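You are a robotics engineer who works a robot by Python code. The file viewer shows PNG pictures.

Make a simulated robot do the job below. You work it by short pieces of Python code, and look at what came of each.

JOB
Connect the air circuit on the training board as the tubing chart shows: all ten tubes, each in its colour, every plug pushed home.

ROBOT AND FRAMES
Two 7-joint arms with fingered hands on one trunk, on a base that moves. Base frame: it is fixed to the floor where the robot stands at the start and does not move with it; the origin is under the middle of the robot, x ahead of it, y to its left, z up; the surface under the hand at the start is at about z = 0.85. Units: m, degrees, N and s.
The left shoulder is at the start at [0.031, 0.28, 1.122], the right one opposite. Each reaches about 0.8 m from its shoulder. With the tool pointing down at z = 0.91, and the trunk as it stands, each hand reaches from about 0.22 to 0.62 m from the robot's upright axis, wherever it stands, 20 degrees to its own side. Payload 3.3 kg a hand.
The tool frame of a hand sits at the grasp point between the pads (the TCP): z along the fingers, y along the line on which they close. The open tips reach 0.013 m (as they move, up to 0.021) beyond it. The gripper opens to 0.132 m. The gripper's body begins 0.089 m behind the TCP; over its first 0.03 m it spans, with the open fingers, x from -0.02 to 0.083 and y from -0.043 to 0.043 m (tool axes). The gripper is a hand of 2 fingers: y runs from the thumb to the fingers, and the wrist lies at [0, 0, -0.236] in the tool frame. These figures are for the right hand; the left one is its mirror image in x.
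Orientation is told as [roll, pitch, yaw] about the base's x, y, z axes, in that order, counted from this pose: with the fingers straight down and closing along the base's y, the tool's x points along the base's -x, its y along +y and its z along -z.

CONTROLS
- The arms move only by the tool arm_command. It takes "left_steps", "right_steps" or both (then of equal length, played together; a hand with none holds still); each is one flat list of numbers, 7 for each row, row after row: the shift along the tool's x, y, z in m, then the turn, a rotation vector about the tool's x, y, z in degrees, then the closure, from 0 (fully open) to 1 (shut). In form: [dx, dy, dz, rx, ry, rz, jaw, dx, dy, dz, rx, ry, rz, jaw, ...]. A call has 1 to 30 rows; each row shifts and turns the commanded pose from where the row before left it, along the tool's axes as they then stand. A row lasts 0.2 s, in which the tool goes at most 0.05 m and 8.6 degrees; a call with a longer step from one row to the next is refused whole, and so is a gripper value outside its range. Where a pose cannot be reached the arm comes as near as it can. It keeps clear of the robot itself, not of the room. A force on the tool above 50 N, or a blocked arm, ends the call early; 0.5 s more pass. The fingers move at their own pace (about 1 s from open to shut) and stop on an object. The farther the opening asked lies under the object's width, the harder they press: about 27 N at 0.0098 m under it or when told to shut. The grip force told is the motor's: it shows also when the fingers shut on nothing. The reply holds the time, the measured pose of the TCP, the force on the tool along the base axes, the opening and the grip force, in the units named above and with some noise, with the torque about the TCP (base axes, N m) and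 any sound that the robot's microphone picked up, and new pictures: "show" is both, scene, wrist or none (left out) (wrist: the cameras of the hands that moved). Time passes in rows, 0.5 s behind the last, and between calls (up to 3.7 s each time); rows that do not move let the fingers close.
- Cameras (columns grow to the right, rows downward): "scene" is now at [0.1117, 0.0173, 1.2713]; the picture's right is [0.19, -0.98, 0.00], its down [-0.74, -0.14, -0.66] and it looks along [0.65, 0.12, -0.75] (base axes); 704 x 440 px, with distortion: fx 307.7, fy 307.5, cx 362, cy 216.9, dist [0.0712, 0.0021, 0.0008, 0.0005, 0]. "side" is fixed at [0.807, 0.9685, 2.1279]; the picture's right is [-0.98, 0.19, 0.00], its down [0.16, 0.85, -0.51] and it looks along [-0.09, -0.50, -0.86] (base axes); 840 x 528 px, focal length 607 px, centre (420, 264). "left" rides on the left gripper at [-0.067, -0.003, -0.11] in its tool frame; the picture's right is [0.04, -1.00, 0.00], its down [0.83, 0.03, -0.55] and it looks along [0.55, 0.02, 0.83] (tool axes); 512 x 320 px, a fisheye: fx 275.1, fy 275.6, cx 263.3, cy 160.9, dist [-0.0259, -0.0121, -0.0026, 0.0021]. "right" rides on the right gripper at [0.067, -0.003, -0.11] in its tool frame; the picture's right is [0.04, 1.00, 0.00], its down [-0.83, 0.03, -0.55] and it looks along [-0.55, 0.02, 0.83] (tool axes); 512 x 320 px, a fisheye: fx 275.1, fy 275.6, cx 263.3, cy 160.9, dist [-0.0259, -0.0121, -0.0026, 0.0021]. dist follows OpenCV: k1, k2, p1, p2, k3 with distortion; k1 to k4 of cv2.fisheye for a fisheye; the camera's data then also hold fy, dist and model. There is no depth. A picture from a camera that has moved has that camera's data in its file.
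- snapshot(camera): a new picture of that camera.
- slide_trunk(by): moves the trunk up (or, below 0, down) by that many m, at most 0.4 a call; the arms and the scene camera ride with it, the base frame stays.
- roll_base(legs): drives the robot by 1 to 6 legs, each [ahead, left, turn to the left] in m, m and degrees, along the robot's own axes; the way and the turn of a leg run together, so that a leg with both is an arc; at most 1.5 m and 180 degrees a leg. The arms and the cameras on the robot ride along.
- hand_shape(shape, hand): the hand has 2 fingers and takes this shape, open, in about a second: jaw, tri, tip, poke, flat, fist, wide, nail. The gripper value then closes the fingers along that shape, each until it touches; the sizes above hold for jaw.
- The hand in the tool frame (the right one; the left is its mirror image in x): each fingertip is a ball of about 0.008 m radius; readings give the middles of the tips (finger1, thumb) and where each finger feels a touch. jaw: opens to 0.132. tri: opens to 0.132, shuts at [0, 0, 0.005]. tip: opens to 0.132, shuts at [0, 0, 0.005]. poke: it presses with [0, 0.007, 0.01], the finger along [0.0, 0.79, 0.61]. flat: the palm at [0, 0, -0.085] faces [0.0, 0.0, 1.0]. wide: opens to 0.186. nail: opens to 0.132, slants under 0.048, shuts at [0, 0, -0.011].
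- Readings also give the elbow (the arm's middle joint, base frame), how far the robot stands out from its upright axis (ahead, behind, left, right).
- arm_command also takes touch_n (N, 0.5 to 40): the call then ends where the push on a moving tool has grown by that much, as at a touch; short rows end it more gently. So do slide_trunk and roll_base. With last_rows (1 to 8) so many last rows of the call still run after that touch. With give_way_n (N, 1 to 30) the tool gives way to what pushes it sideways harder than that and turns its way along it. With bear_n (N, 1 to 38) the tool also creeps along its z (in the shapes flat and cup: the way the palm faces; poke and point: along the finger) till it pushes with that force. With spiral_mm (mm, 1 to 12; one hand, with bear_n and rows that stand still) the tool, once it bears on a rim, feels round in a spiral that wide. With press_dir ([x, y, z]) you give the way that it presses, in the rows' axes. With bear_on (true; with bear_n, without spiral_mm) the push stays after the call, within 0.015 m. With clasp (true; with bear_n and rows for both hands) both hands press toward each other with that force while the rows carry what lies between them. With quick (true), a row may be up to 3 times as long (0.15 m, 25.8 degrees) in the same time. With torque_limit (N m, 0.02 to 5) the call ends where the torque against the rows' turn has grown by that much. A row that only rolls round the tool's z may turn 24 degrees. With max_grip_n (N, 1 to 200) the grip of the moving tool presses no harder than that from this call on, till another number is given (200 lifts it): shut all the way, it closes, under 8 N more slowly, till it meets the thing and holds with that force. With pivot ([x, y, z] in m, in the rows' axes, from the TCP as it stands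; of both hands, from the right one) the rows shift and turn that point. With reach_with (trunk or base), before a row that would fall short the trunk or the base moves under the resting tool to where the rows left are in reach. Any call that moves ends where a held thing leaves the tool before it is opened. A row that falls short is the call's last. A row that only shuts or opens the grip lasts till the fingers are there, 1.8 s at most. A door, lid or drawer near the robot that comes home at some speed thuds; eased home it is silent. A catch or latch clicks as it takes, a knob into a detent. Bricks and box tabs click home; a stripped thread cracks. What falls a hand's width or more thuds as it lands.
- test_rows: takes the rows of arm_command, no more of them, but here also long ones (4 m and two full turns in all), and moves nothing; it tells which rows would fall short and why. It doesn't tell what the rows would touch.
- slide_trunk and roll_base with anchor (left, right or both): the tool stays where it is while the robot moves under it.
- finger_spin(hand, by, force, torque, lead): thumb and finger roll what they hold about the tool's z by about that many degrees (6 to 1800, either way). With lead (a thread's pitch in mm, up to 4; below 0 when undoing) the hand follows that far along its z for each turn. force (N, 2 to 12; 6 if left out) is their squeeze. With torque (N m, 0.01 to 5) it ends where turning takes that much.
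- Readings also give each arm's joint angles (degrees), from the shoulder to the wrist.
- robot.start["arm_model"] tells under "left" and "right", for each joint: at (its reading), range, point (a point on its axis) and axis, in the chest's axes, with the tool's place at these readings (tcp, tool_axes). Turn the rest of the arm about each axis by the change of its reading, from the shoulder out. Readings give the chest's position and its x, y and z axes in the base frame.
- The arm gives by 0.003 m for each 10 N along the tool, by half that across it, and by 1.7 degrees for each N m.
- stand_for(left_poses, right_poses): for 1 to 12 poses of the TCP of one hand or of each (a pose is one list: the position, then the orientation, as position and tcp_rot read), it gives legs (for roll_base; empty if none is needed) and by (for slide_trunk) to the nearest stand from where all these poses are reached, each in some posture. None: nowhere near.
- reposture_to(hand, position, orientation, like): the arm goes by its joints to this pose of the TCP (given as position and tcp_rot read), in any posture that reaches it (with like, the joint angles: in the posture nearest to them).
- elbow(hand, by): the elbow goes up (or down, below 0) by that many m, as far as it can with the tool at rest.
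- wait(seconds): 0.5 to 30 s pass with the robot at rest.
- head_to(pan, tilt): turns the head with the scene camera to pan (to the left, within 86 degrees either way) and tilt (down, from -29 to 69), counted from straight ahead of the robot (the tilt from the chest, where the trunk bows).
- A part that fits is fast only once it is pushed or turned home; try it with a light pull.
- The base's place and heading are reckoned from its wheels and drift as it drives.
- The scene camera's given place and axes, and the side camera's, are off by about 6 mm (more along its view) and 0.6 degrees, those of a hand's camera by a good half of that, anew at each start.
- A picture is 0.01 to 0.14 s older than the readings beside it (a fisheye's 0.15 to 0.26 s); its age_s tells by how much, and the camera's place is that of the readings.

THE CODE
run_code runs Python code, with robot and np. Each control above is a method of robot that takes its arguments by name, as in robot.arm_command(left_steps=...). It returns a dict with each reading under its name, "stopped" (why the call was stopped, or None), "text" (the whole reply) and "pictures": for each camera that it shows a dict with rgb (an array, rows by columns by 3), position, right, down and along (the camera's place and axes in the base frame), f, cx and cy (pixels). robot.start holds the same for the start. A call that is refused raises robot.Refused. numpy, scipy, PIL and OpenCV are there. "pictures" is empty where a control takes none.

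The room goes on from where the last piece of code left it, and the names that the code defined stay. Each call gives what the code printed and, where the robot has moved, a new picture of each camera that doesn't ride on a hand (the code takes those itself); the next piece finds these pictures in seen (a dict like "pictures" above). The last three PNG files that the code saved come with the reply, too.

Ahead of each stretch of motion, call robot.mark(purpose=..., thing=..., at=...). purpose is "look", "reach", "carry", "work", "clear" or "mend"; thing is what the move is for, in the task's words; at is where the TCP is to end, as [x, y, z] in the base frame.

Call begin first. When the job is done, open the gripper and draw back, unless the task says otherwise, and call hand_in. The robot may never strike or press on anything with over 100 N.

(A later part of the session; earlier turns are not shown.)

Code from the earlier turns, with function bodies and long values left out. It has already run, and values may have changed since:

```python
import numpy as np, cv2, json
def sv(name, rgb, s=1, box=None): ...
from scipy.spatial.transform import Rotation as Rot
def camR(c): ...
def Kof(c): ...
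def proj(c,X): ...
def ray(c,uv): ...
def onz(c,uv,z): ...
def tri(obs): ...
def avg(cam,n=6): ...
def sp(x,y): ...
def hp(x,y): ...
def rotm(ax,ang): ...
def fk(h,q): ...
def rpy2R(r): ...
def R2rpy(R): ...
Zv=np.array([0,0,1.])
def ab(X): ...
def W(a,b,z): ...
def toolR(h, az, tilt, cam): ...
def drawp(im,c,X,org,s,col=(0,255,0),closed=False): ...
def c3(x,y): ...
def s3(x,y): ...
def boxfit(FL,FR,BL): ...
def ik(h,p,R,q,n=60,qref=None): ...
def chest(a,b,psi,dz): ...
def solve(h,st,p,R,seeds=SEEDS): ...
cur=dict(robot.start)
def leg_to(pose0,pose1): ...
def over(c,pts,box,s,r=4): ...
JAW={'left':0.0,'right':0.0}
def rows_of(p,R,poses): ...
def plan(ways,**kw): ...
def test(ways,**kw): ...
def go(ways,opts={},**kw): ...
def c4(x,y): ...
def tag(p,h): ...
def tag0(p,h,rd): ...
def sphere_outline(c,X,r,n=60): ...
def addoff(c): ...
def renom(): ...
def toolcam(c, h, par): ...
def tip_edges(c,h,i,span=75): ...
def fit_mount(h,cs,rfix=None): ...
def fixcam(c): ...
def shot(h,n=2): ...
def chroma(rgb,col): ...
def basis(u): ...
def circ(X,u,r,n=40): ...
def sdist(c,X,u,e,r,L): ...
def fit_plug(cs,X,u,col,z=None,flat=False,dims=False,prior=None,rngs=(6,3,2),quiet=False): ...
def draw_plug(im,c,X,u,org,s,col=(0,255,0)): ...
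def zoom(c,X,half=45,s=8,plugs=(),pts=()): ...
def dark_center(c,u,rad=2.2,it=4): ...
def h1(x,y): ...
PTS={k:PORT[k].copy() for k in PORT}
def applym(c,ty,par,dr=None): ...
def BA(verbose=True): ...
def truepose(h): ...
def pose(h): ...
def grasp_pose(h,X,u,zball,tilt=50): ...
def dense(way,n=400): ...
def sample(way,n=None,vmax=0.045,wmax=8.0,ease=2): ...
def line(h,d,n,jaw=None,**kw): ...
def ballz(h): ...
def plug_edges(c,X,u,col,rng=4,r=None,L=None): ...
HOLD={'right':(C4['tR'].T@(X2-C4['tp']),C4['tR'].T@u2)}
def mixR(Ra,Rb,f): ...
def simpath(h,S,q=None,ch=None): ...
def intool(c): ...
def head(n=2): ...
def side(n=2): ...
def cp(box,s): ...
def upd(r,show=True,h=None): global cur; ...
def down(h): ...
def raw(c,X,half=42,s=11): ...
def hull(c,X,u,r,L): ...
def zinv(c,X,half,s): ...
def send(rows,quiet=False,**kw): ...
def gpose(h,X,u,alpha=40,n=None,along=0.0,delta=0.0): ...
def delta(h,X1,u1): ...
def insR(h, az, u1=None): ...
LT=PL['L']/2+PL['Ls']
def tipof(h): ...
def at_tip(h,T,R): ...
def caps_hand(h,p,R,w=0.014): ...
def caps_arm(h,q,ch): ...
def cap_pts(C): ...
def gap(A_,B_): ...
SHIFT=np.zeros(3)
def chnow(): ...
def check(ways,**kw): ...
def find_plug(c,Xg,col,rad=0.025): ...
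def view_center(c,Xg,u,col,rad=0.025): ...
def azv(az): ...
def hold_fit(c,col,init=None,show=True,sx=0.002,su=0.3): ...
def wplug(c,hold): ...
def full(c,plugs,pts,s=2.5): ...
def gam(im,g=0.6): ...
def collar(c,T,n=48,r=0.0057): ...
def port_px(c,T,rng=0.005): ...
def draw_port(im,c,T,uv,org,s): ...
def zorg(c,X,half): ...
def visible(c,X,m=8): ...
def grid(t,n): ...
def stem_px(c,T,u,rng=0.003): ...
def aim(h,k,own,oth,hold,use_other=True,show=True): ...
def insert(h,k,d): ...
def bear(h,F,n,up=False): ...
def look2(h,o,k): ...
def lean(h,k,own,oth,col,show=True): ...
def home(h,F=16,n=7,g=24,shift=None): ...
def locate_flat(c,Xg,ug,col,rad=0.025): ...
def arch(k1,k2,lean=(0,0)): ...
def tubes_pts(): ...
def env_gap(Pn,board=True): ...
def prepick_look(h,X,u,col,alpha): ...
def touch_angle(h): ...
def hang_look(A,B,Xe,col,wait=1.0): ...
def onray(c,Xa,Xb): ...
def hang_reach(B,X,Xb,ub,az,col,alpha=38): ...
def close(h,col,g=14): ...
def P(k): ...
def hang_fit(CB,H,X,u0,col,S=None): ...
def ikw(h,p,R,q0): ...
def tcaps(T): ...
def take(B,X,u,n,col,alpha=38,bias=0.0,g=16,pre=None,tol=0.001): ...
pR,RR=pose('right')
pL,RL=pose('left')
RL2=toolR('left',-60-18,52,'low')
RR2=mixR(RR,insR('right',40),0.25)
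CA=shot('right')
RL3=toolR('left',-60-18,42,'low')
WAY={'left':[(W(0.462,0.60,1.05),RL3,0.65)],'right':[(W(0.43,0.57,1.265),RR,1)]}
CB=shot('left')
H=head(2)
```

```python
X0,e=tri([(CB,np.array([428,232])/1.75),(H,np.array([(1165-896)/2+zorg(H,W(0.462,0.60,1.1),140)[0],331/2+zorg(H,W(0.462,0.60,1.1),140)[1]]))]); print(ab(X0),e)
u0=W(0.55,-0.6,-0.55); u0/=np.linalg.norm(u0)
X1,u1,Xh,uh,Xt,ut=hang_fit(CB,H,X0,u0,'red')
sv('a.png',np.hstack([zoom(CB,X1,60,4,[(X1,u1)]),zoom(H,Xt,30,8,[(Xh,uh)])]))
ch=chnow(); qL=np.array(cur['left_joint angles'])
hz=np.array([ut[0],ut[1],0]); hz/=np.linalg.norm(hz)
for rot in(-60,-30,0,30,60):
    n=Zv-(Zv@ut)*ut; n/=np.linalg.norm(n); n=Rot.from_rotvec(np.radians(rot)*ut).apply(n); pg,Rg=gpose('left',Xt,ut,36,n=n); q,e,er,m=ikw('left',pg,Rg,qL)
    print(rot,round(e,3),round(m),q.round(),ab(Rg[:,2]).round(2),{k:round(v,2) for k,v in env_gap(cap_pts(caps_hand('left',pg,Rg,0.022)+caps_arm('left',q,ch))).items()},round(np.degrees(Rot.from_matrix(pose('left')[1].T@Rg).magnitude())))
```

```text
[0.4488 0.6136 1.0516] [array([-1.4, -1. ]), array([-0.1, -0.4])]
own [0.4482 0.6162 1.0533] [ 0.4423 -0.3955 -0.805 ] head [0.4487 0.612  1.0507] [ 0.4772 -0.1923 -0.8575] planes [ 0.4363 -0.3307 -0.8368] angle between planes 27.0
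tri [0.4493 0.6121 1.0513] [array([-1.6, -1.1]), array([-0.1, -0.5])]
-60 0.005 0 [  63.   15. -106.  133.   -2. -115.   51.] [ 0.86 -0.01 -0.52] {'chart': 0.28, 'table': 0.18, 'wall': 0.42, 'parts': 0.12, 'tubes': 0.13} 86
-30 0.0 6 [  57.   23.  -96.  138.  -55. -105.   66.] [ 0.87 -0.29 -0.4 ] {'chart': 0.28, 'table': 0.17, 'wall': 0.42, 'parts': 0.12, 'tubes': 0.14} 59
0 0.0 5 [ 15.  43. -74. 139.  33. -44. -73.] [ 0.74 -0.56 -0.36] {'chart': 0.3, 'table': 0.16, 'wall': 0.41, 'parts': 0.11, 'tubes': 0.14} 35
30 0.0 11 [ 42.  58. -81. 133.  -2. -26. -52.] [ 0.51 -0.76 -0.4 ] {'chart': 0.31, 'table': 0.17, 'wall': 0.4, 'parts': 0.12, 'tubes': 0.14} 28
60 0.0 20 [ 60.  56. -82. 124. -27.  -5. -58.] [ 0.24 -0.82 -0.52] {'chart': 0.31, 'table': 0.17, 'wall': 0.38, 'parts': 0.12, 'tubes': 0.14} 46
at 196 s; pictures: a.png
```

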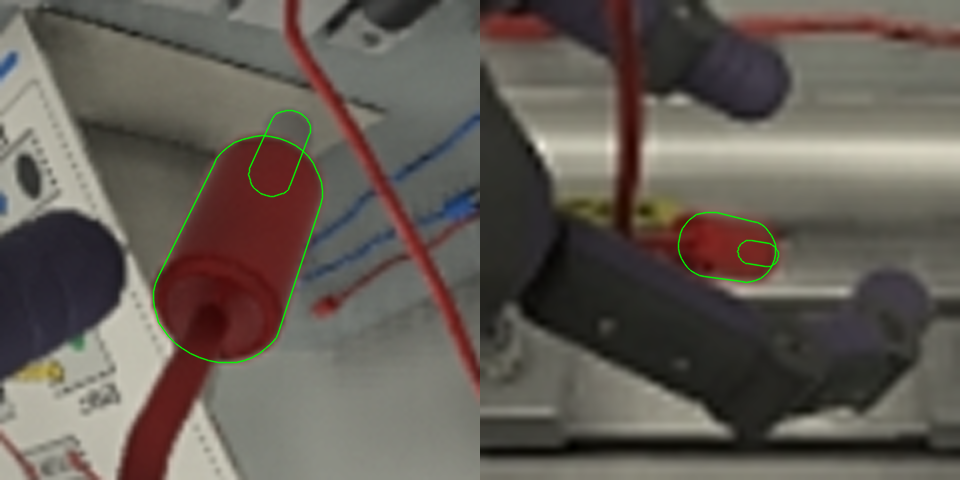

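```python
ut=W(0.46,-0.39,-0.80); ut/=np.linalg.norm(ut); n=Zv-(Zv@ut)*ut; n/=np.linalg.norm(n); n=Rot.from_rotvec(np.radians(25)*ut).apply(n)
Xg=W(0.4488,0.6135,1.0518); pg,Rg=gpose('left',Xg,ut,37,n=n); check({'left':[(pg,Rg,0.65)]})
robot.mark(purpose='mend',thing='slipped plug of the red tube',at=list(pg))
d1,d2,X1,u1,nt,tiles=take('left',Xg,ut,n,'red',alpha=37,pre=[(pg-0.003*n,Rg,0.65)])
C=shot('left'); hold_fit(C,'red',init=(X1,u1),sx=0.01,su=0.3)
sv('a.png',np.hstack(tiles))
```

```text
left q [ 43.  59. -91. 131.  11. -19. -57.] ikerr 0.0 {'chart': (0.285, 0), 'table': (0.154, 6), 'wall': (0.365, 0), 'parts': (0.11, 6), 'tubes': (0.119, 0)}
arm-arm 0.104 at 0 of 7 end 0.181
   ['every row is in reach']
t 198.2 stopped: None []
  left ab [0.4461 0.6174 1.0539] F [0.3, -0.2, 0.4] w 0.031 2.8 tips [[0.0, 23.6, 5.2], [0.0, -23.4, 4.7]] touch None q [52.0, 58.0, -102.0, 132.0, 17.0, -20.0, -57.0]
   meas-cmd left [ 0.3 -1.9  0.5] [ 0.18 -0.27 -0.14]
  err left [-0.8 -1.1 -0.4] 0.37
left in tool [ 2.  -0.3  6.3] alpha 36.8 side 0.4 delta 2.2 ahead -0.4 tip [-12.4  -0.2  25.6]
delta by head 0.5 [array([-0.1, -0. ]), array([-0., -0.])]
left in tool [ 1.8 -0.4  5.9] alpha 35.0 side 0.5 delta 1.9 ahead -0.4 tip [-12.1  -0.1  25.6]
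at 199 s; pictures: scene, side, a.png
```

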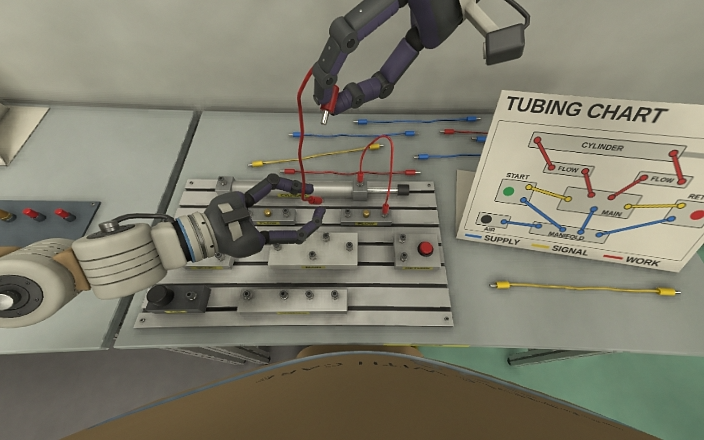

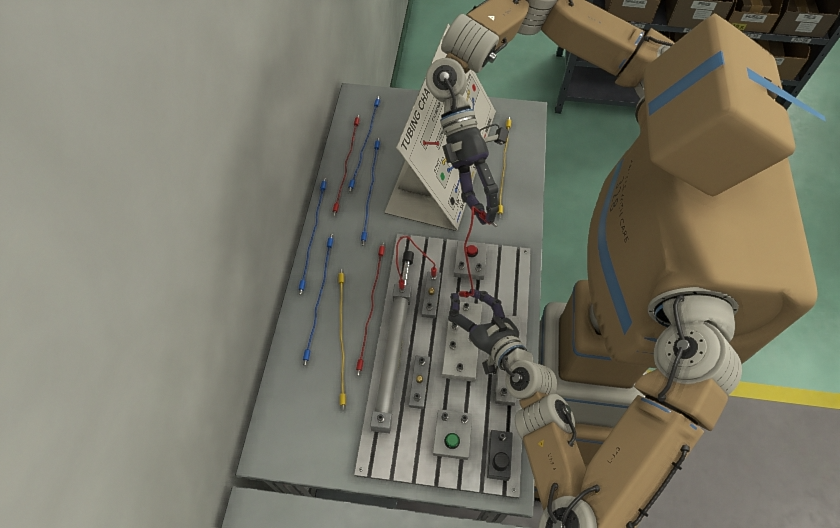

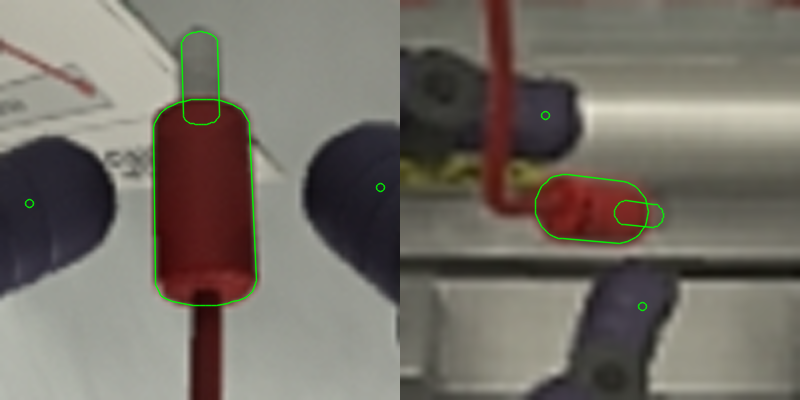

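```python
sh=nt*0.0015
send({'left':np.array([list(sh)+[0,0,0,0.8],[0,0,0,0,0,0,0.8]]+[[0,0,0,0,0,0,1.0]]*4)},max_grip_n=16)
C=shot('left'); X1,u1,tc=hold_fit(C,'red',su=0.05,sx=0.005); HOLD['left']=(X1,u1); print(touch_angle('left'))
CA=shot('right'); HOLD['right']=hold_fit(CA,'red',su=0.1)[:2]
sv('a.png',zoom(tc,X1,50,4,[(X1,u1)],C['tips']))
RA=insR('right',15); RB=insR('left',-65); pA=at_tip('right',P('FRl')+[0,0,0.010],RA); pB=at_tip('left',P('VB')+W(-0.012,0.07,0.055),RB)
WAY={'right':[(W(0.47,0.55,1.13),mixR(pose('right')[1],RA,0.75),1),(pA+[0,0,0.05],RA,1),(pA,RA,1)],'left':[(W(0.45,0.67,1.02),mixR(pose('left')[1],RB,0.7),1),(pB,RB,1)]}
check(WAY,vmax=0.03)
```

```text
t 200.9 stopped: None []
  left ab [0.4465 0.6157 1.0528] F [0.0, 0.8, 1.6] w 0.0089 16.0 tips [[-0.3, 12.4, 4.5], [-0.7, -11.4, 3.5]] touch [[0.0005, 0.0077, 0.0048], [0.0002, -0.0057, 0.0044]] q [52.0, 58.0, -102.0, 132.0, 17.0, -20.0, -57.0]
   meas-cmd left [ 1.5 -0.7  0.5] [ 0.2  -0.26 -0.12]
left in tool [ 0.9 -0.2  4.1] alpha 37.0 side -2.1 delta 0.0 ahead -1.4 tip [-13.6  -1.1  23.3]
n-offset 1.0 mm, tips 23.8 apart
right in tool [-1.3 -0.6  4.1] alpha 40.8 side -0.8 delta 0.3 ahead -1.7 tip [14.4 -1.  22.3]
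left q [ 66.  55. -84. 125. -47. -18.  -6.] ikerr 0.0 {'chart': (0.309, 0), 'table': (0.123, 15), 'wall': (0.393, 11), 'parts': (0.073, 15), 'tubes': (0.149, 0)}
right q [  76.  -10. -112.   85.  -59.  -52.   76.] ikerr 0.0 {'chart': (0.182, 15), 'table': (0.065, 15), 'wall': (0.32, 0), 'parts': (0.022, 15), 'tubes': (0.017, 15)}
arm-arm 0.051 at 12 of 16 end 0.058
   ['every row is in reach']
at 201 s; pictures: scene, side, a.png
```

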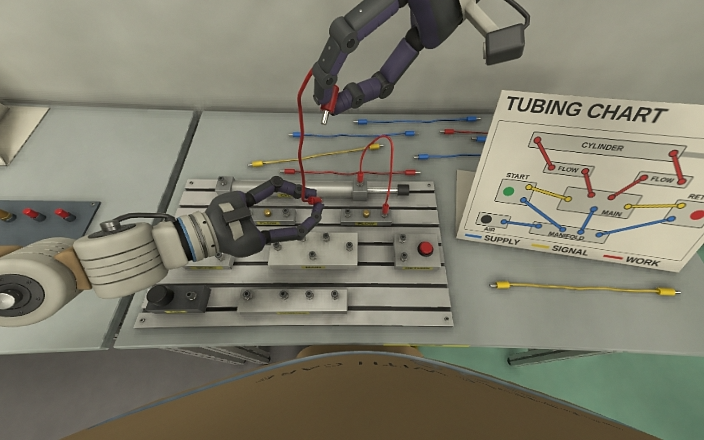

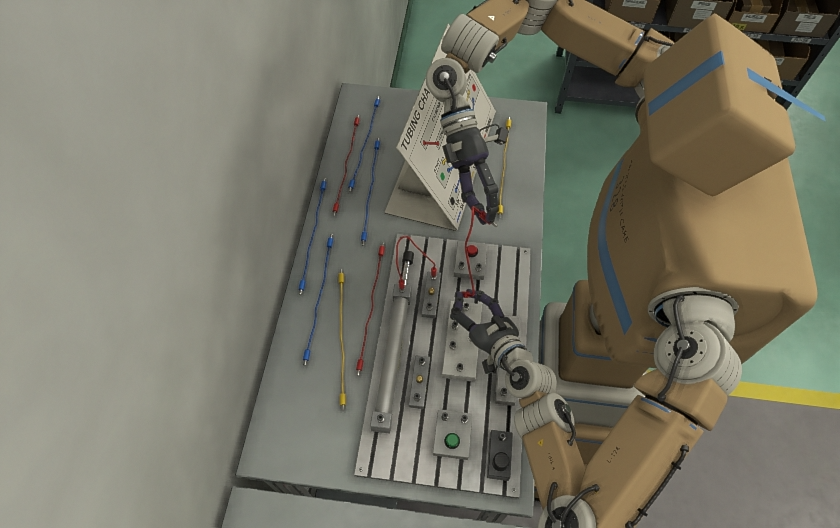

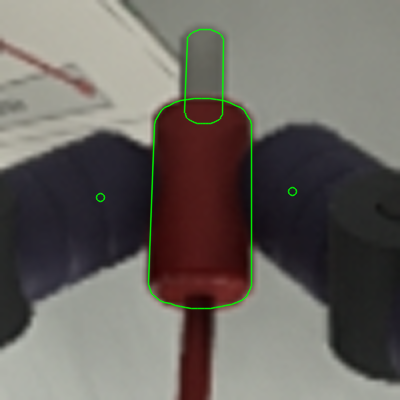

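```python
def campos(h,p,R): return p+R@np.array([0.067*(1 if h=='right' else -1),-0.003,-0.11])
def occl(h,p,R,pts,holding=True,w=0.012):
    cp=campos(h,p,R); caps=caps_hand(h,p,R,w)[:6]
    if holding: X,u=p+R@HOLD[h][0],R@HOLD[h][1]; caps=caps+[(X-0.012*u,X+0.012*u,0.0062),(X,X+0.025*u,0.003)]
    Pn=cap_pts(caps); return min(gap(cap_pts([(cp+0.3*(q-cp),q,0.0)]),Pn) for q in pts)
def viewinfo(h,p,R,k,holding=True,w=0.012):
    T=P(k); cp=campos(h,p,R); v=T+[0,0,0.015]-cp; s=1 if h=='right' else -1; al=R@np.array([-0.55*s,0.02,0.83])
    return dict(clear=round(occl(h,p,R,[T,T+[0,0,0.012],T+[0,0,0.028]],holding,w),3),dist=round(np.linalg.norm(v),3),az=round(np.degrees(np.arctan2(ab(v)[1],ab(v)[0]))),el=round(np.degrees(np.arcsin(v[2]/np.linalg.norm(v)))),off=round(np.degrees(np.arccos(al@v/np.linalg.norm(v)))))
for da,db,dz in[(-0.012,0.07,0.055),(0.0,0.07,0.07),(0.02,0.07,0.06),(0.03,0.075,0.05),(0.01,0.08,0.08),(0.04,0.08,0.04)]:
    pB=at_tip('left',P('VB')+W(da,db,dz),RB); print(da,db,dz,viewinfo('left',pB,RB,'FRl'),round(gap(cap_pts(caps_hand('left',pB,RB)),cap_pts(caps_hand('right',pA,RA))),3))
```

```text
-0.012 0.07 0.055 {'clear': np.float64(-0.008), 'dist': np.float64(0.289), 'az': -60, 'el': -26, 'off': 9} 0.057
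0.0 0.07 0.07 {'clear': np.float64(-0.001), 'dist': np.float64(0.29), 'az': -62, 'el': -29, 'off': 11} 0.056
0.02 0.07 0.06 {'clear': np.float64(0.001), 'dist': np.float64(0.278), 'az': -66, 'el': -29, 'off': 11} 0.047
0.03 0.075 0.05 {'clear': np.float64(-0.005), 'dist': np.float64(0.274), 'az': -69, 'el': -27, 'off': 10} 0.046
0.01 0.08 0.08 {'clear': np.float64(-0.002), 'dist': np.float64(0.299), 'az': -65, 'el': -31, 'off': 12} 0.066
0.04 0.08 0.04 {'clear': np.float64(-0.005), 'dist': np.float64(0.271), 'az': -72, 'el': -25, 'off': 10} 0.047
at 201 s; pictures: none, as the robot has not moved
```

```python
def observer(h,k,kown,pA,RA,azs,das,dbs,dzs,holding=True,top=6,tilt=None):
    o='right' if h=='left' else 'left'; PA=cap_pts(caps_hand(o,pA,RA)); out=[]
    for az in azs:
        RB=insR(h,az) if tilt is None else toolR(h,az-18,tilt,'low')
        for da in das:
            for db in dbs:
                for dz in dzs:
                    pB=at_tip(h,P(kown)+W(da,db,dz),RB); g=gap(cap_pts(caps_hand(h,pB,RB)),PA)
                    if g<0.025: continue
                    v=viewinfo(h,pB,RB,k,holding)
                    if v['clear']<0.004: continue
                    out.append((v['dist']+0.3*np.linalg.norm([da,db,dz]),az,da,db,dz,round(g,3),{k_:float(x) for k_,x in v.items()}))
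    out.sort(key=lambda x:x[0])
    for x in out[:top]: print(x[1:])
    return out
o=observer('left','FRl','VB',pA,RA,(-65,),(-0.02,0,0.02,0.04),(0.03,0.045,0.06,0.075),(0.04,0.055,0.07,0.085))
```

```text
(-65, 0.04, 0.045, 0.07, np.float64(0.029), {'clear': 0.008, 'dist': 0.257, 'az': -69.0, 'el': -34.0, 'off': 16.0})
(-65, -0.02, 0.03, 0.07, np.float64(0.03), {'clear': 0.008, 'dist': 0.271, 'az': -53.0, 'el': -32.0, 'off': 17.0})
(-65, 0, 0.03, 0.085, np.float64(0.026), {'clear': 0.013, 'dist': 0.269, 'az': -57.0, 'el': -36.0, 'off': 18.0})
(-65, 0.04, 0.045, 0.085, np.float64(0.037), {'clear': 0.01, 'dist': 0.265, 'az': -69.0, 'el': -37.0, 'off': 18.0})
(-65, 0, 0.045, 0.07, np.float64(0.034), {'clear': 0.004, 'dist': 0.272, 'az': -59.0, 'el': -32.0, 'off': 14.0})
(-65, 0.04, 0.06, 0.07, np.float64(0.041), {'clear': 0.007, 'dist': 0.269, 'az': -70.0, 'el': -32.0, 'off': 15.0})
at 201 s; pictures: none, as the robot has not moved
```

```python
pB=at_tip('left',P('VB')+W(0.025,0.052,0.075),RB); print(viewinfo('left',pB,RB,'FRl'))
WAY={'right':[(W(0.47,0.545,1.13),mixR(pose('right')[1],RA,0.75),1),(pA+[0,0,0.05],RA,1),(pA,RA,1)],'left':[(W(0.455,0.69,1.04),mixR(pose('left')[1],RB,0.6),1),(pB,RB,1)]}
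check(WAY,vmax=0.03)
def aim2(h,k,own,oth,col,show=True):
    hold=hold_fit(own,col,su=0.03)[:2]; HOLD[h]=hold
    X,u=wplug(own,hold); T=X+u*LT; P0=PTS[k]+SHIFT+[0,0,0.0015]; rows=[]; rhs=[]; tiles=[]
    for c in (own,oth):
        if c is None: continue
        pu,s1=port_px(c,P0); dp=ray(c,pu)[0]; lat=np.cross(Zv,dp); lat/=np.linalg.norm(lat); Xc,uc=X,u
        if c is not own:
            cc=dict(c); cc['tp'],cc['tR'],cc['tips']=own['tp'],own['tR'],own['tips']; D=np.linalg.norm(X-c['position'])
            Xc,uc=fit_plug([cc],X,u,col,prior=lambda x,v:np.r_[(v-u)/0.03,(np.linalg.norm(x-c['position'])-D)/0.001],rngs=(4,3,2),quiet=True)
        Tc=Xc+uc*LT; su,s2=stem_px(c,Tc,uc,0.001); off0=-(Tc-c['position'])@lat; ds=ray(c,su)[0]; off1=-(ds@lat)*np.linalg.norm(Tc-c['position'])
        off=off1 if s2>0.72 else (off0+off1)/2 if s2>0.62 else off0
        print(c['hand'],'across by sleeve %.1f by stem %.1f'%(off0*1000,off1*1000),'scores %.2f %.2f'%(s1,s2),'tilt seen %.1f'%np.degrees(uc@lat))
        rows.append(lat[:2]); rhs.append(off); hf=22 if c is not own else 33; s=660//(2*hf)
        M=T+[0,0,0.004]; im=gam(zoom(c,M,hf,s,[(Xc,uc)])); o=zorg(c,M,hf); draw_port(im,c,P0,pu,o,s); Pz=c['position']+dp*np.linalg.norm(P0-c['position']); drawp(im,c,[Pz-0.008*Zv,Pz+0.003*Zv],o,s,(255,255,0)); tiles.append(im)
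        if c is own: ownray=dp; single=onz(c,pu,P0[2])[0]-T; print('   by height',(ab(single)*1000).round(1))
    if len(rows)==2:
        d=np.linalg.solve(np.array(rows),np.array(rhs)); t=np.linalg.norm(T[:2]+d-own['position'][:2])/np.linalg.norm(ownray[:2]); d=np.r_[d,own['position'][2]+t*ownray[2]-T[2]]
    else: d=single
    print('offset (a,b,z) mm',(ab(d)*1000).round(1),'port',ab(T+d),'tilt',ab(u).round(3))
    if show: sv('a.png',np.hstack(tiles))
    return d
robot.mark(purpose='carry',thing='red tube, flow valve to main valve B',at=list(pA))
go(WAY,vmax=0.03)
CA=shot('right',3); CB=shot('left',4); HOLD['left']=hold_fit(CB,'red',su=0.05)[:2]
d=aim2('right','FRl',CA,CB,'red')
```

```text
{'clear': np.float64(0.002), 'dist': np.float64(0.27), 'az': -66, 'el': -33, 'off': 15}
left q [ 71.  48. -83. 118. -51. -14.  -3.] ikerr 0.0 {'chart': (0.31, 0), 'table': (0.143, 15), 'wall': (0.358, 15), 'parts': (0.091, 15), 'tubes': (0.149, 15)}
right q [  76.  -10. -112.   85.  -60.  -52.   76.] ikerr 0.0 {'chart': (0.182, 15), 'table': (0.065, 15), 'wall': (0.32, 0), 'parts': (0.022, 15), 'tubes': (0.017, 15)}
arm-arm 0.036 at 13 of 16 end 0.039
   ['every row is in reach']
t 204.7 stopped: None []
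  left ab [0.479  0.6648 1.0083] F [-0.3, 0.2, -0.4] w 0.009 15.7 tips [[-0.3, 12.4, 4.5], [-0.7, -11.4, 3.5]] touch [[-0.0003, 0.0066, 0.0053], [-0.0002, -0.0061, 0.0044]] q [84.0, 48.0, -101.0, 120.0, -41.0, -13.0, 2.0]
  right ab [0.518  0.5692 0.9299] F [-0.5, 0.3, 0.1] w 0.0102 15.9 tips [[0.7, 10.3, 4.8], [-0.2, -13.2, 3.4]] touch [[-0.0001, 0.0057, 0.0038], [-0.0002, -0.0069, 0.0038]] q [81.0, -13.0, -117.0, 86.0, -60.0, -48.0, 83.0]
   meas-cmd right [-3.  -0.2 -0.7] [-0.23  0.12  0.22]
   meas-cmd left [-0.1 -1.1  0.8] [ 0.13 -0.26 -0.1 ]
  err right [-1.4  2.8 -0.8] 0.44
  err left [-1.9 -0.6 -0.1] 0.07
left in tool [-0.1  0.   2.6] alpha 36.6 side -1.5 delta -1.7 ahead -2.0 tip [-14.5  -0.6  21.9]
right in tool [-1.2 -0.8  4.2] alpha 40.6 side -0.2 delta 0.3 ahead -1.5 tip [14.4 -0.9 22.5]
right across by sleeve -2.4 by stem -3.0 scores 0.53 0.63 tilt seen 0.4
   by height [ 2.6 -1.8 -7.5]
left across by sleeve -1.6 by stem -2.6 scores 0.71 0.79 tilt seen -0.2
offset (a,b,z) mm [-1.4 -3.2 -5. ] port [0.5198 0.5676 0.8972] tilt [-0.002  0.007 -1.   ]
at 205 s; pictures: scene, side, a.png
```

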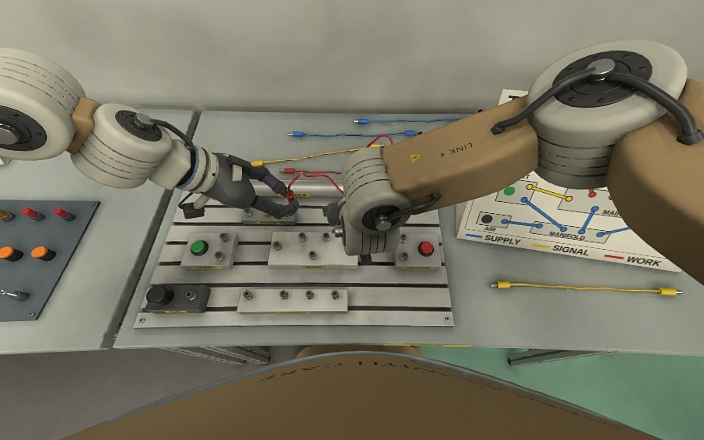

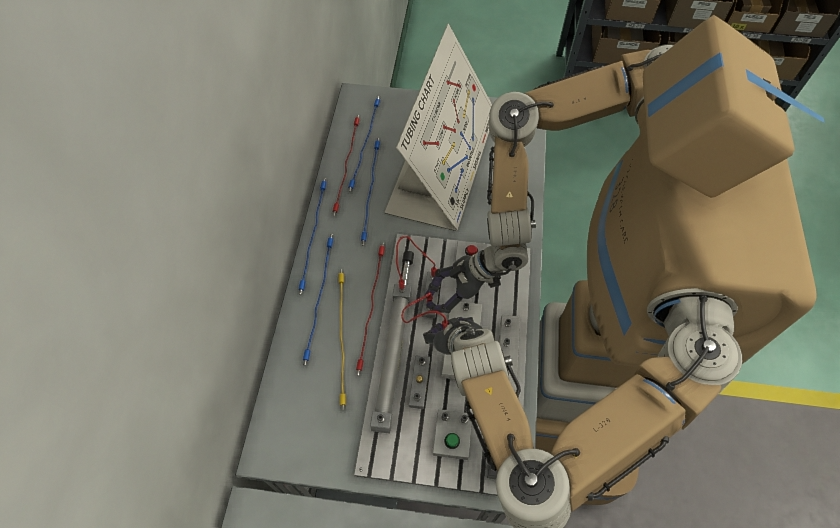

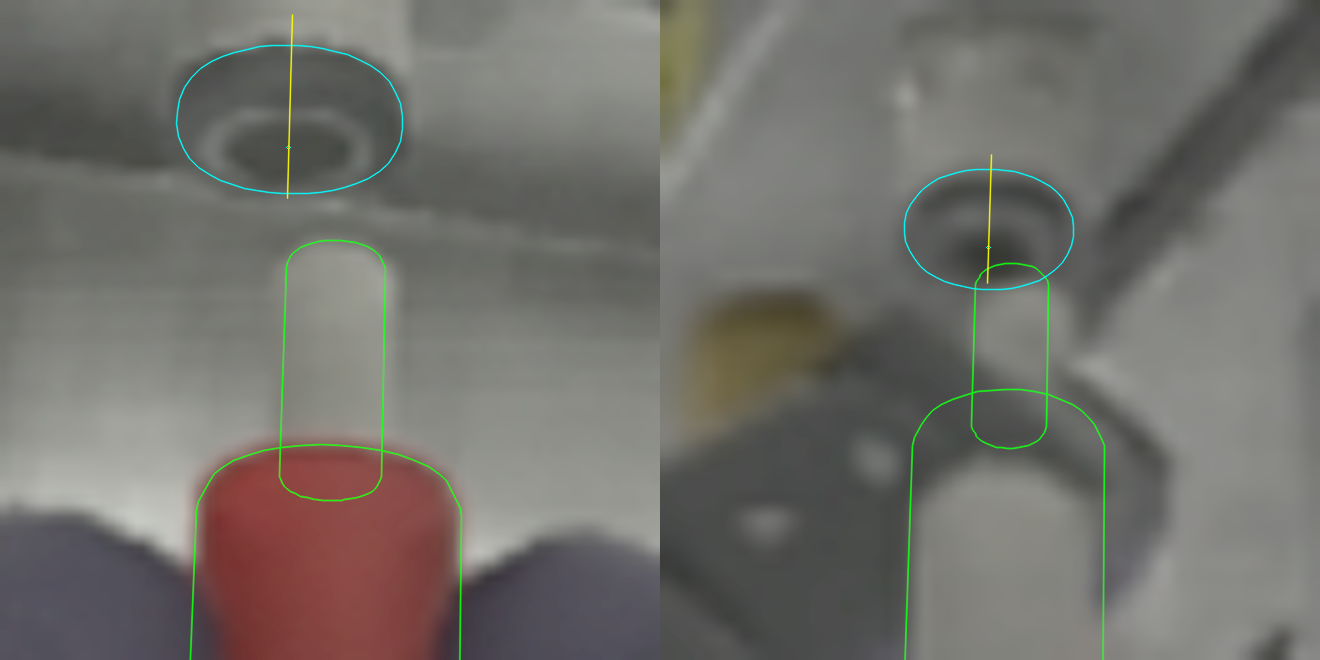

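```python
d=W(-0.0013,-0.0029,-0.0055)
robot.mark(purpose='work',thing='red plug into right flow valve port',at=list(pose('right')[0]+d+[0,0,-0.012]))
def insert(h,k,d):
    p,R=pose(h); z0=p[2]; gapz=-d[2]
    st=[np.r_[d[:2],-max(0.0,gapz-0.005)]]+[np.array([0,0,-0.001])]+[np.array([0,0,-0.002])]*8
    r=send({h:np.array([list(R.T@s)+[0,0,0,1] for s in st])},touch_n=5)
    dep=z0-pose(h)[0][2]-gapz; print('depth %.1f'%(dep*1000)); return dep
dep=insert('right','FRl',d)
if dep>0.003: ok=home('right',16,9,26,-0.001*azv(15)); print(ok)
sv('a.png',look2('right','left','FRl'))
```

```text
t 207.3 stopped: stopped in row 9 (right hand): the force on the tool changed by as much as was asked; the commanded pose now lies on the row's line, as far along as the tool got []
  right ab [0.5172 0.5674 0.9176] F [-0.3, 0.7, -2.9] w 0.0102 16.0 tips [[-0.1, 11.4, 5.3], [-0.2, -13.2, 3.4]] touch [[0.0005, 0.0057, 0.0051], [0.0006, -0.0069, 0.0048]] q [78.0, -11.0, -117.0, 86.0, -58.0, -50.0, 80.0]
depth 5.7
t 209.4 stopped: None ['heard: snap']
  right ab [0.5176 0.5673 0.9099] F [1.9, 0.5, 11.6] w 0.0112 26.5 tips [[0.0, 11.7, 3.2], [0.6, -11.0, 2.9]] touch [[-0.0004, 0.0058, 0.0033], [-0.0003, -0.0075, 0.0032]] q [77.0, -11.0, -118.0, 85.0, -55.0, -51.0, 78.0]
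sank 8.7
True
at 210 s; pictures: scene, side, a.png
```

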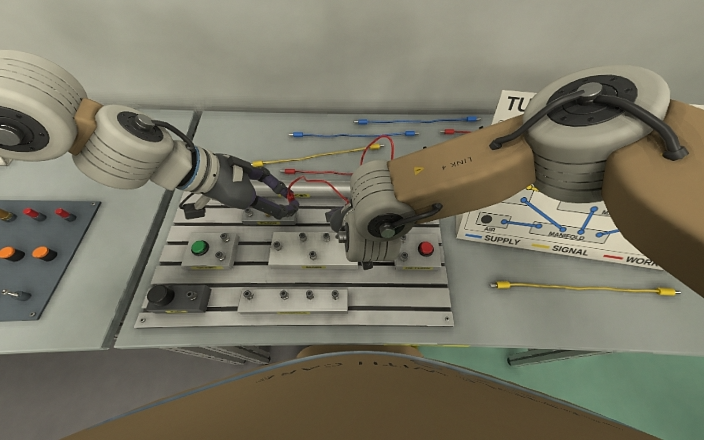

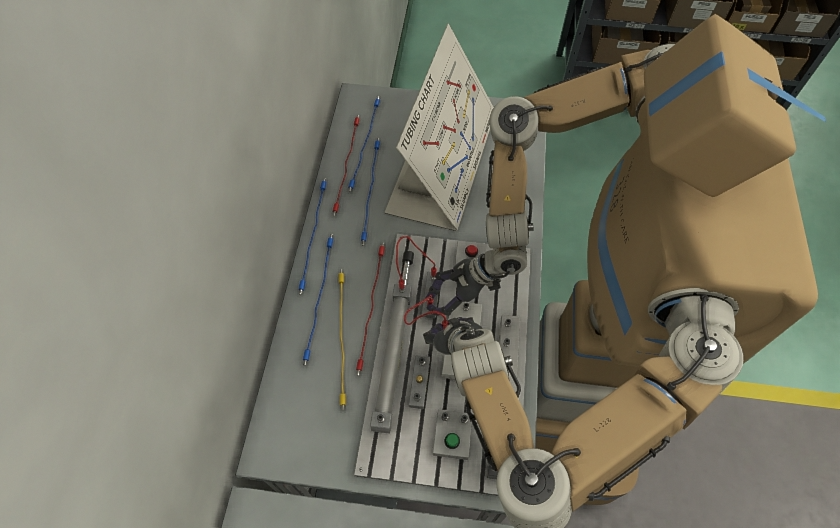

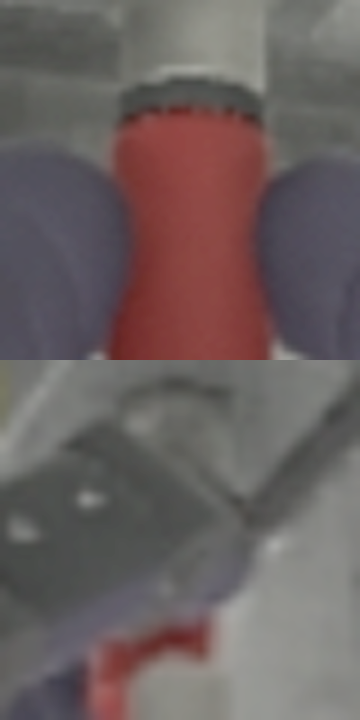

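```python
def pulltest(h,az,o,k,F=6):
    Fz=cur[h+'_contact_force'][2]
    line(h,np.array([0,0,0.0005*max(Fz,0)+0.0005])+0.001*azv(az),2,quiet=True); r=bear(h,F,5,True); return r
robot.mark(purpose='work',thing='light pull on the red plug at the flow valve',at=list(pose('right')[0]))
r=pulltest('right',15,'left','FRl'); sv('a.png',look2('right','left','FRl'))
```

```text
t 211.6 stopped: None []
  right ab [0.5165 0.5668 0.9111] F [4.5, 1.0, -4.7] w 0.0106 25.8 tips [[0.3, 10.9, 4.4], [0.6, -11.0, 2.9]] touch [[-0.0005, 0.0066, 0.0042], [-0.0006, -0.0075, 0.0032]] q [77.0, -11.0, -117.0, 85.0, -56.0, -51.0, 79.0]
moved 0.3
at 212 s; pictures: scene, side, a.png
```

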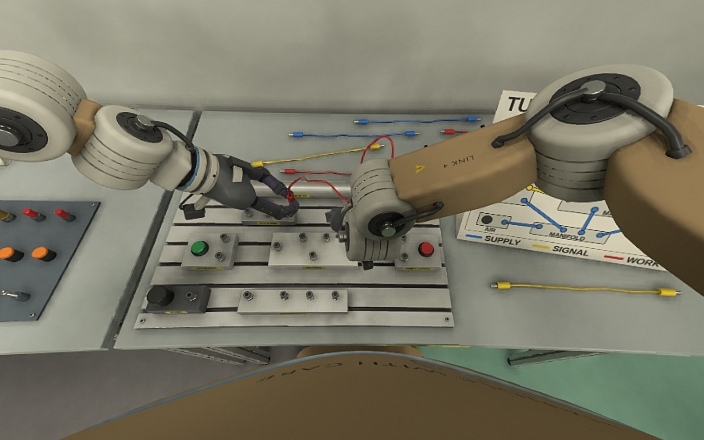

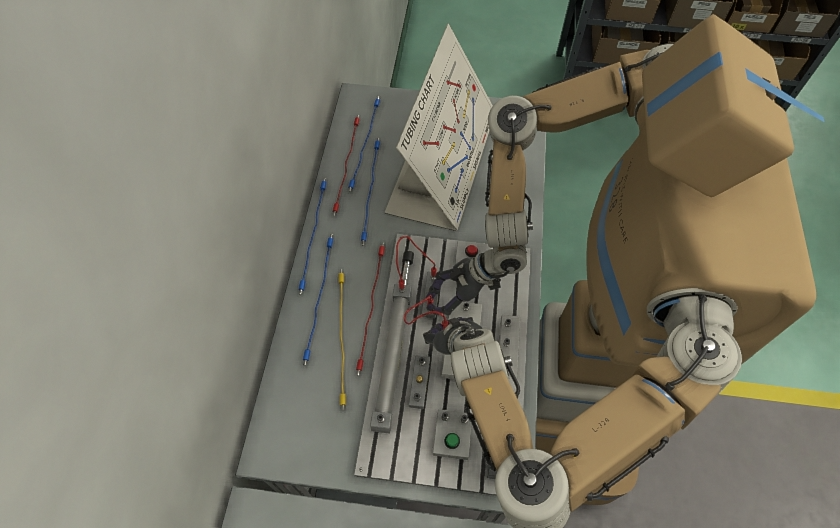

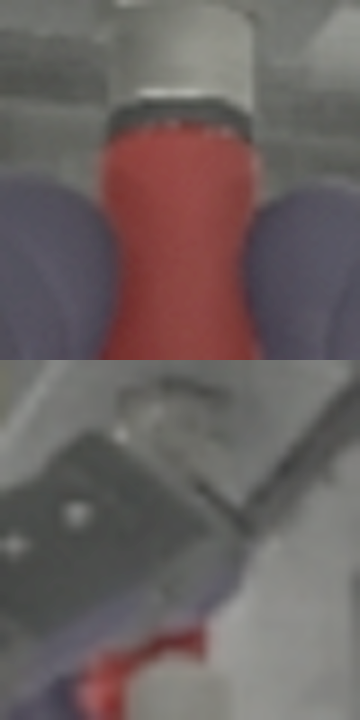

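```python
r=bear('right',7.5,5,True); sv('a.png',look2('right','left','FRl')); print(r['text'])
```

```text
t 212.8 stopped: None []
  right ab [0.517  0.5667 0.9116] F [4.3, 0.5, -7.3] w 0.0104 25.8 tips [[0.3, 10.9, 4.4], [0.6, -11.0, 2.9]] touch [[-0.0004, 0.0062, 0.0032], [0.0, -0.0072, 0.0036]] q [77.0, -11.0, -117.0, 85.0, -56.0, -51.0, 79.0]
moved -0.0
time: 212.8
left_position: [0.6614, 0.4842, 1.0081]
left_tcp_rot: [2.7, 36.9, 101.5]
left_contact_force: [0.1, 0.1, 0.1]
left_mean force: [-0.14, 0.01, -0.04]
left_torque: [-0.03, 0.0, -0.03]
left_grip_width: 0.0086
left_finger_force: 16.0
left_shape: jaw
left_fingertips: [[-0.0003, 0.0124, 0.0045], [-0.0007, -0.0114, 0.0035]]
left_touch: [[-0.0002, 0.0066, 0.0054], [0.0001, -0.0063, 0.0041]]
left_joint angles: [84.2, 48.1, -101.2, 120.4, -40.5, -13.1, 1.6]
left_elbow: [0.6281, 0.8634, 1.301]
right_position: [0.6668, 0.3792, 0.9116]
right_tcp_rot: [1.4, -40.5, -4.7]
right_contact_force: [4.3, 0.5, -7.3]
right_mean force: [5.2, 1.66, -7.33]
right_torque: [-0.01, 0.05, -0.07]
right_grip_width: 0.0104
right_finger_force: 25.8
right_shape: jaw
right_fingertips: [[0.0003, 0.0109, 0.0044], [0.0006, -0.011, 0.0029]]
right_touch: [[-0.0004, 0.0062, 0.0032], [0.0, -0.0072, 0.0036]]
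right_joint angles: [77.1, -11.0, -117.1, 85.3, -56.0, -51.1, 78.6]
right_elbow: [0.4756, 0.1993, 1.2525]
right joints allow a turn about the tool's z of: [250.0, -30.0]
trunk travel left (down, up): [-0.609, 0.152]
robot x, y, heading: [0.2561, 0.4805, -17.8]
stands out: [0.44, 0.306, 0.546, 0.338]
chest position: [0.265, 0.4798, 1.326]
chest axes: [[0.9519, -0.3063, -0.0091], [0.3063, 0.9519, -0.002], [0.0093, -0.0008, 1.0]]
head pan, tilt: [0.0, 60.0]
at 213 s; pictures: scene, side, a.png
```

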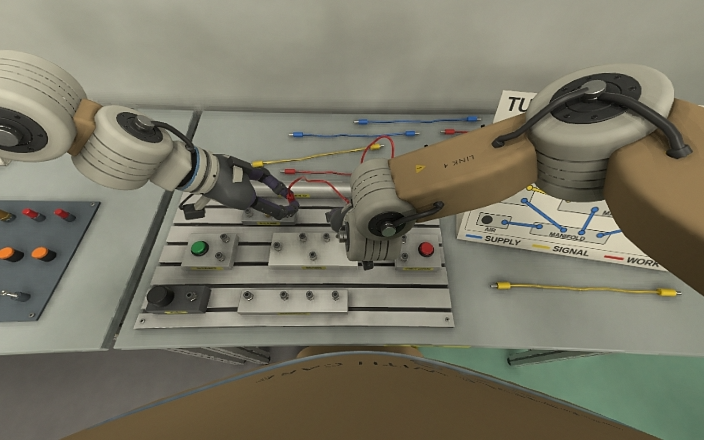

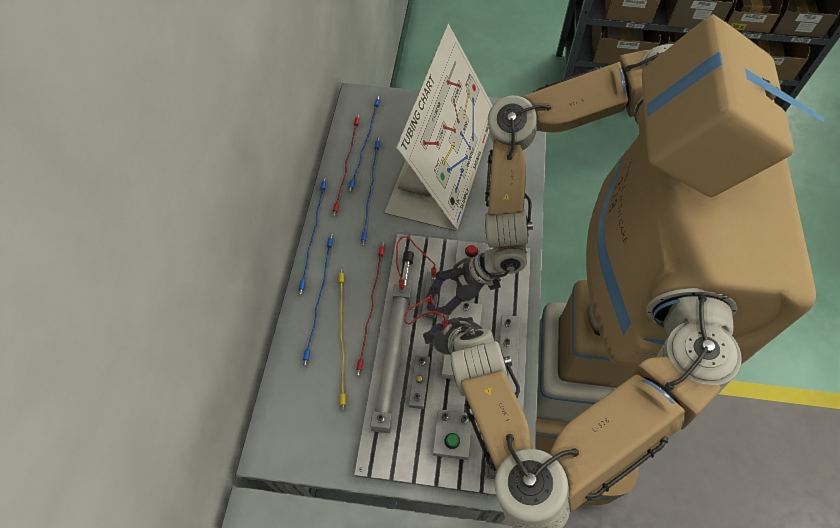

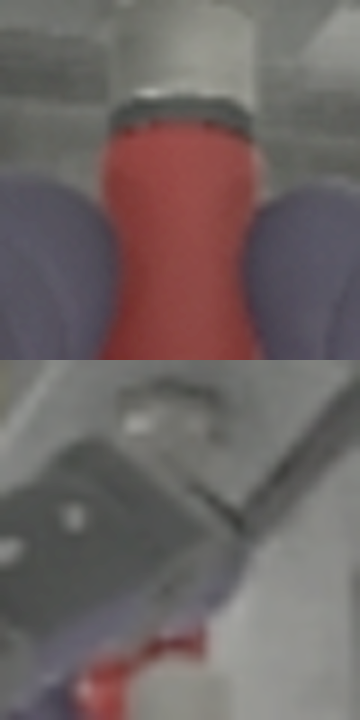

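```python
PTS['FRl']=W(0.5205,0.5682,0.8950)
RB=insR('left',-65); pB=at_tip('left',P('VB')+[0,0,0.008],RB); pR,RR=pose('right')
for pos,az,tilt in[((0.45,0.535,0.97),25,40),((0.43,0.53,0.98),30,40),((0.44,0.52,0.98),35,38),((0.42,0.54,0.99),30,35)]:
    Ro=toolR('right',az-18,tilt,'low'); print(pos,az,viewinfo('right',W(*pos),Ro,'VB',False,0.022))
    check({'right':[(pR,RR,0.78),(pR-0.035*azv(15)+[0,0,0.02],RR,0.78),(W(*pos),Ro,0.78)],'left':[(pB+[0,0,0.04],RB,1),(pB,RB,1)]},vmax=0.025)
```

```text
(0.45, 0.535, 0.97) 25 {'clear': np.float64(0.005), 'dist': np.float64(0.196), 'az': 48, 'el': -27, 'off': 23}
left q [ 66.  38. -95. 114. -39. -25.  -6.] ikerr 0.0 {'chart': (0.277, 6), 'table': (0.076, 6), 'wall': (0.362, 0), 'parts': (0.019, 6), 'tubes': (0.121, 6)}
right q [  81.   -4. -109.  113.  -79.  -56.   94.] ikerr 0.0 {'chart': (0.166, 6), 'table': (0.049, 0), 'wall': (0.353, 0), 'parts': (0.007, 0), 'tubes': (0.01, 0)}
arm-arm -0.016 at 3 of 7 end 0.01
   ['every row is in reach']
(0.43, 0.53, 0.98) 30 {'clear': np.float64(0.004), 'dist': np.float64(0.219), 'az': 48, 'el': -27, 'off': 19}
left q [ 66.  38. -95. 114. -39. -25.  -6.] ikerr 0.0 {'chart': (0.277, 6), 'table': (0.076, 6), 'wall': (0.362, 0), 'parts': (0.019, 6), 'tubes': (0.121, 6)}
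right q [  86.   -4. -113.  121.  -77.  -55.   97.] ikerr 0.0 {'chart': (0.168, 1), 'table': (0.05, 0), 'wall': (0.354, 0), 'parts': (0.008, 0), 'tubes': (0.01, 0)}
arm-arm -0.011 at 3 of 7 end 0.017
   ['every row is in reach']
(0.44, 0.52, 0.98) 35 {'clear': np.float64(0.002), 'dist': np.float64(0.224), 'az': 55, 'el': -28, 'off': 20}
left q [ 66.  38. -95. 114. -39. -25.  -6.] ikerr 0.0 {'chart': (0.277, 6), 'table': (0.076, 6), 'wall': (0.362, 0), 'parts': (0.019, 6), 'tubes': (0.121, 6)}
right q [  82.    7. -106.  122.  -68.  -53.   72.] ikerr 0.0 {'chart': (0.158, 6), 'table': (0.05, 0), 'wall': (0.354, 0), 'parts': (0.008, 0), 'tubes': (0.01, 0)}
arm-arm -0.011 at 3 of 7 end 0.03
   ['every row is in reach']
(0.42, 0.54, 0.99) 30 {'clear': np.float64(0.002), 'dist': np.float64(0.226), 'az': 44, 'el': -32, 'off': 16}
left q [ 66.  38. -94. 114. -39. -25.  -6.] ikerr 0.0 {'chart': (0.277, 7), 'table': (0.076, 7), 'wall': (0.362, 0), 'parts': (0.019, 7), 'tubes': (0.121, 7)}
right q [  92.   -8. -112.  120.  -75.  -44.   99.] ikerr 0.0 {'chart': (0.167, 1), 'table': (0.05, 0), 'wall': (0.354, 0), 'parts': (0.007, 0), 'tubes': (0.01, 0)}
arm-arm -0.013 at 4 of 8 end 0.014
   ['every row is in reach']
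at 213 s; pictures: scene, side
```

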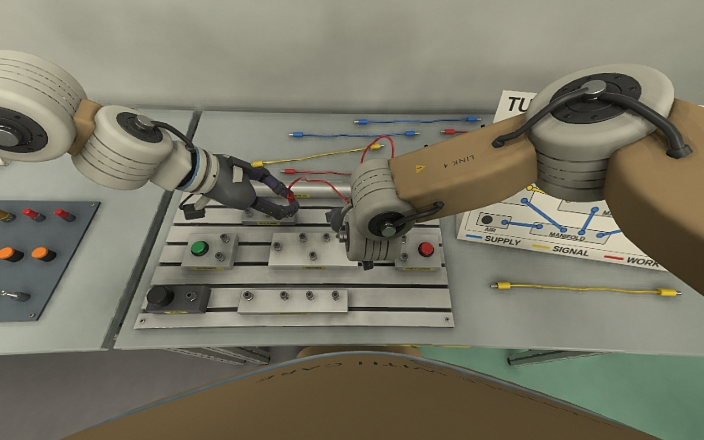

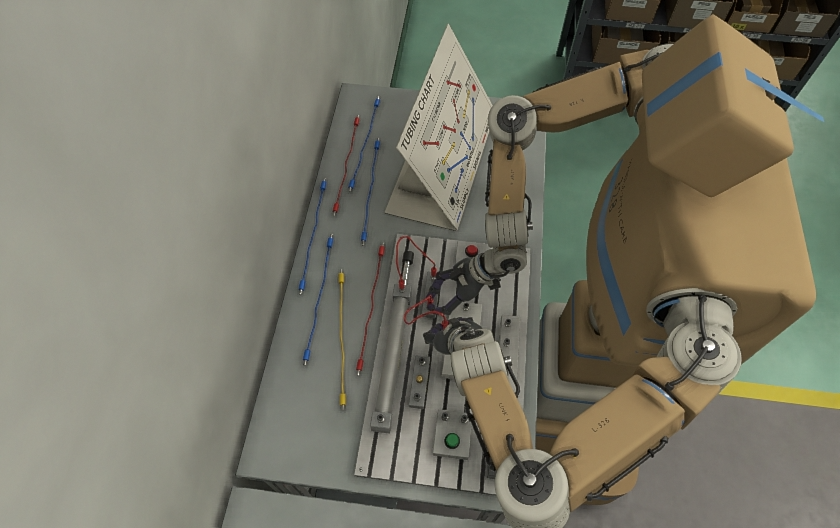

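```python
def plan(ways,delay={},**kw):
    full={h:[pose(h)+(JAW[h],)]+[(np.asarray(w[0],float),w[1],w[2]) for w in ws] for h,ws in ways.items()}
    n=kw.pop('n',None)
    if delay and n is None:
        S={h:[full[h][0]]*delay.get(h,0)+sample(w,**kw) for h,w in full.items()}; m=max(len(s) for s in S.values())
        S={h:s+[s[-1]]*(m-len(s)) for h,s in S.items()}
    else:
        n=n or max(len(sample(w,**kw)) for w in full.values()); S={h:sample(w,n=n,**kw) for h,w in full.items()}
    return {h:rows_of(*pose(h),S[h]) for h in S},S
def check(ways,test=True,**kw):
    rows,S=plan(ways,**kw); n=len(next(iter(S.values()))); ch=chnow(); PP={}; res={}
    for h in('left','right'):
        if h in S:
            o=simpath(h,S[h]); PP[h]=[cap_pts(caps_hand(h,p,R,max(0.012,0.008+0.066*(1-j)))+caps_arm(h,x[0],ch)) for (p,R,j),x in zip(S[h],o)]
            g=[env_gap(P_) for P_ in PP[h]]; res[h]={k:min(x[k] for x in g) for k in g[0]}; res[h+'_ik']=max(x[1] for x in o)
            print(h,'q',o[-1][0].round(),'ikerr',round(max(x[1] for x in o),4),{k:(round(min(x[k] for x in g),3),int(np.argmin([x[k] for x in g]))) for k in g[0]})
        else:
            PP[h]=[cap_pts(caps_hand(h,*pose(h),max(0.012,0.008+0.066*(1-JAW[h])))+caps_arm(h,np.array(cur[h+'_joint angles']),ch))]*n
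    g=[gap(a_,b_) for a_,b_ in zip(PP['left'],PP['right'])]; print('arm-arm',round(min(g),3),'at',int(np.argmin(g)),'of',n,'end',round(g[-1],3)); res['arm']=min(g); res['reach']=True
    if test:
        if n>30: rows,S=plan(ways,n=30)
        r=robot.test_rows(**{h+'_steps':rows[h].ravel().tolist() for h in rows}); print('  ',[l for l in r['text'].split('\n') if 'fingertips at' not in l]); res['reach']='every row is in reach' in r['text']
    return res
def safego(ways,opts={},arm=0.012,env=0.0,**kw):
    res=check(ways,**kw)
    ok=res['reach'] and res['arm']>arm and all(min(res[h].values())>env for h in ways)
    if not ok: print('NOT MOVED'); return None
    return go(ways,opts,**kw)
def letgo(h,j=0.8): return send({h:np.array([[0,0,0,0,0,0,j]]*2)},quiet=True)
Ro=toolR('right',35-18,40,'low'); po=W(0.435,0.515,0.975); print(viewinfo('right',po,Ro,'VB',False,0.022))
robot.mark(purpose='clear',thing='red plug at the right flow valve',at=list(po))
letgo('right'); pR,RR=pose('right')
robot.mark(purpose='carry',thing='red tube, plug for main valve B',at=list(pB))
r=safego({'right':[(pR-0.03*azv(15)+[0,0,0.02],RR,0.8),(po,Ro,0.8)],'left':[(pB+[0,0,0.035],RB,1),(pB,RB,1)]},vmax=0.025,delay={'left':4})
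if r: CA=shot('left',3); CB=shot('right',4); d=aim2('left','VB',CA,CB,'red')
```

```text
{'clear': np.float64(-0.001), 'dist': np.float64(0.228), 'az': 54, 'el': -24, 'off': 19}
left q [ 64.  38. -92. 113. -41. -25.  -7.] ikerr 0.0 {'chart': (0.277, 10), 'table': (0.076, 10), 'wall': (0.36, 0), 'parts': (0.019, 10), 'tubes': (0.121, 10)}
right q [  80.    9. -107.  123.  -67.  -58.   71.] ikerr 0.0 {'chart': (0.156, 6), 'table': (0.05, 0), 'wall': (0.354, 0), 'parts': (0.008, 0), 'tubes': (0.011, 0)}
arm-arm 0.03 at 8 of 11 end 0.034
   ['every row is in reach']
t 217.8 stopped: None []
  left ab [0.4564 0.6113 0.9397] F [-0.3, 0.5, -0.5] w 0.0086 16.8 tips [[-0.3, 12.4, 4.5], [-0.7, -11.4, 3.5]] touch [[0.0005, 0.0072, 0.0044], [0.0009, -0.0057, 0.004]] q [72.0, 37.0, -104.0, 114.0, -33.0, -25.0, -4.0]
  right ab [0.4324 0.5127 0.98  ] F [-0.6, 0.7, 0.5] w 0.0263 0.0 tips [[0.3, 20.5, 5.0], [-0.7, -21.7, 5.4]] touch None q [86.0, 4.0, -114.0, 125.0, -67.0, -58.0, 81.0]
   meas-cmd right [-2.5 -1.3  2.5] [-0.5  -0.27 -0.22]
   meas-cmd left [-2.4 -1.3 -1.1] [ 0.08 -0.2   0.03]
  err right [-3.4 -2.1  3.6] 0.63
  err left [-2.3 -0.5 -1.5] 0.13
left in tool [-2.2 -0.7 -1.1] alpha 26.9 side 0.2 delta -4.8 ahead -4.6 tip [-13.1  -0.6  20.4]
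left across by sleeve 2.8 by stem 2.6 scores 0.90 0.64 tilt seen -1.4
   by height [-0.2  7.1 -7. ]
right across by sleeve -2.3 by stem -2.3 scores 0.82 0.68 tilt seen -7.8
offset (a,b,z) mm [  2.9   0.1 -12.4] port [0.4585 0.6102 0.903 ] tilt [ 0.05  -0.164 -0.985]
at 218 s; pictures: scene, side, a.png
```

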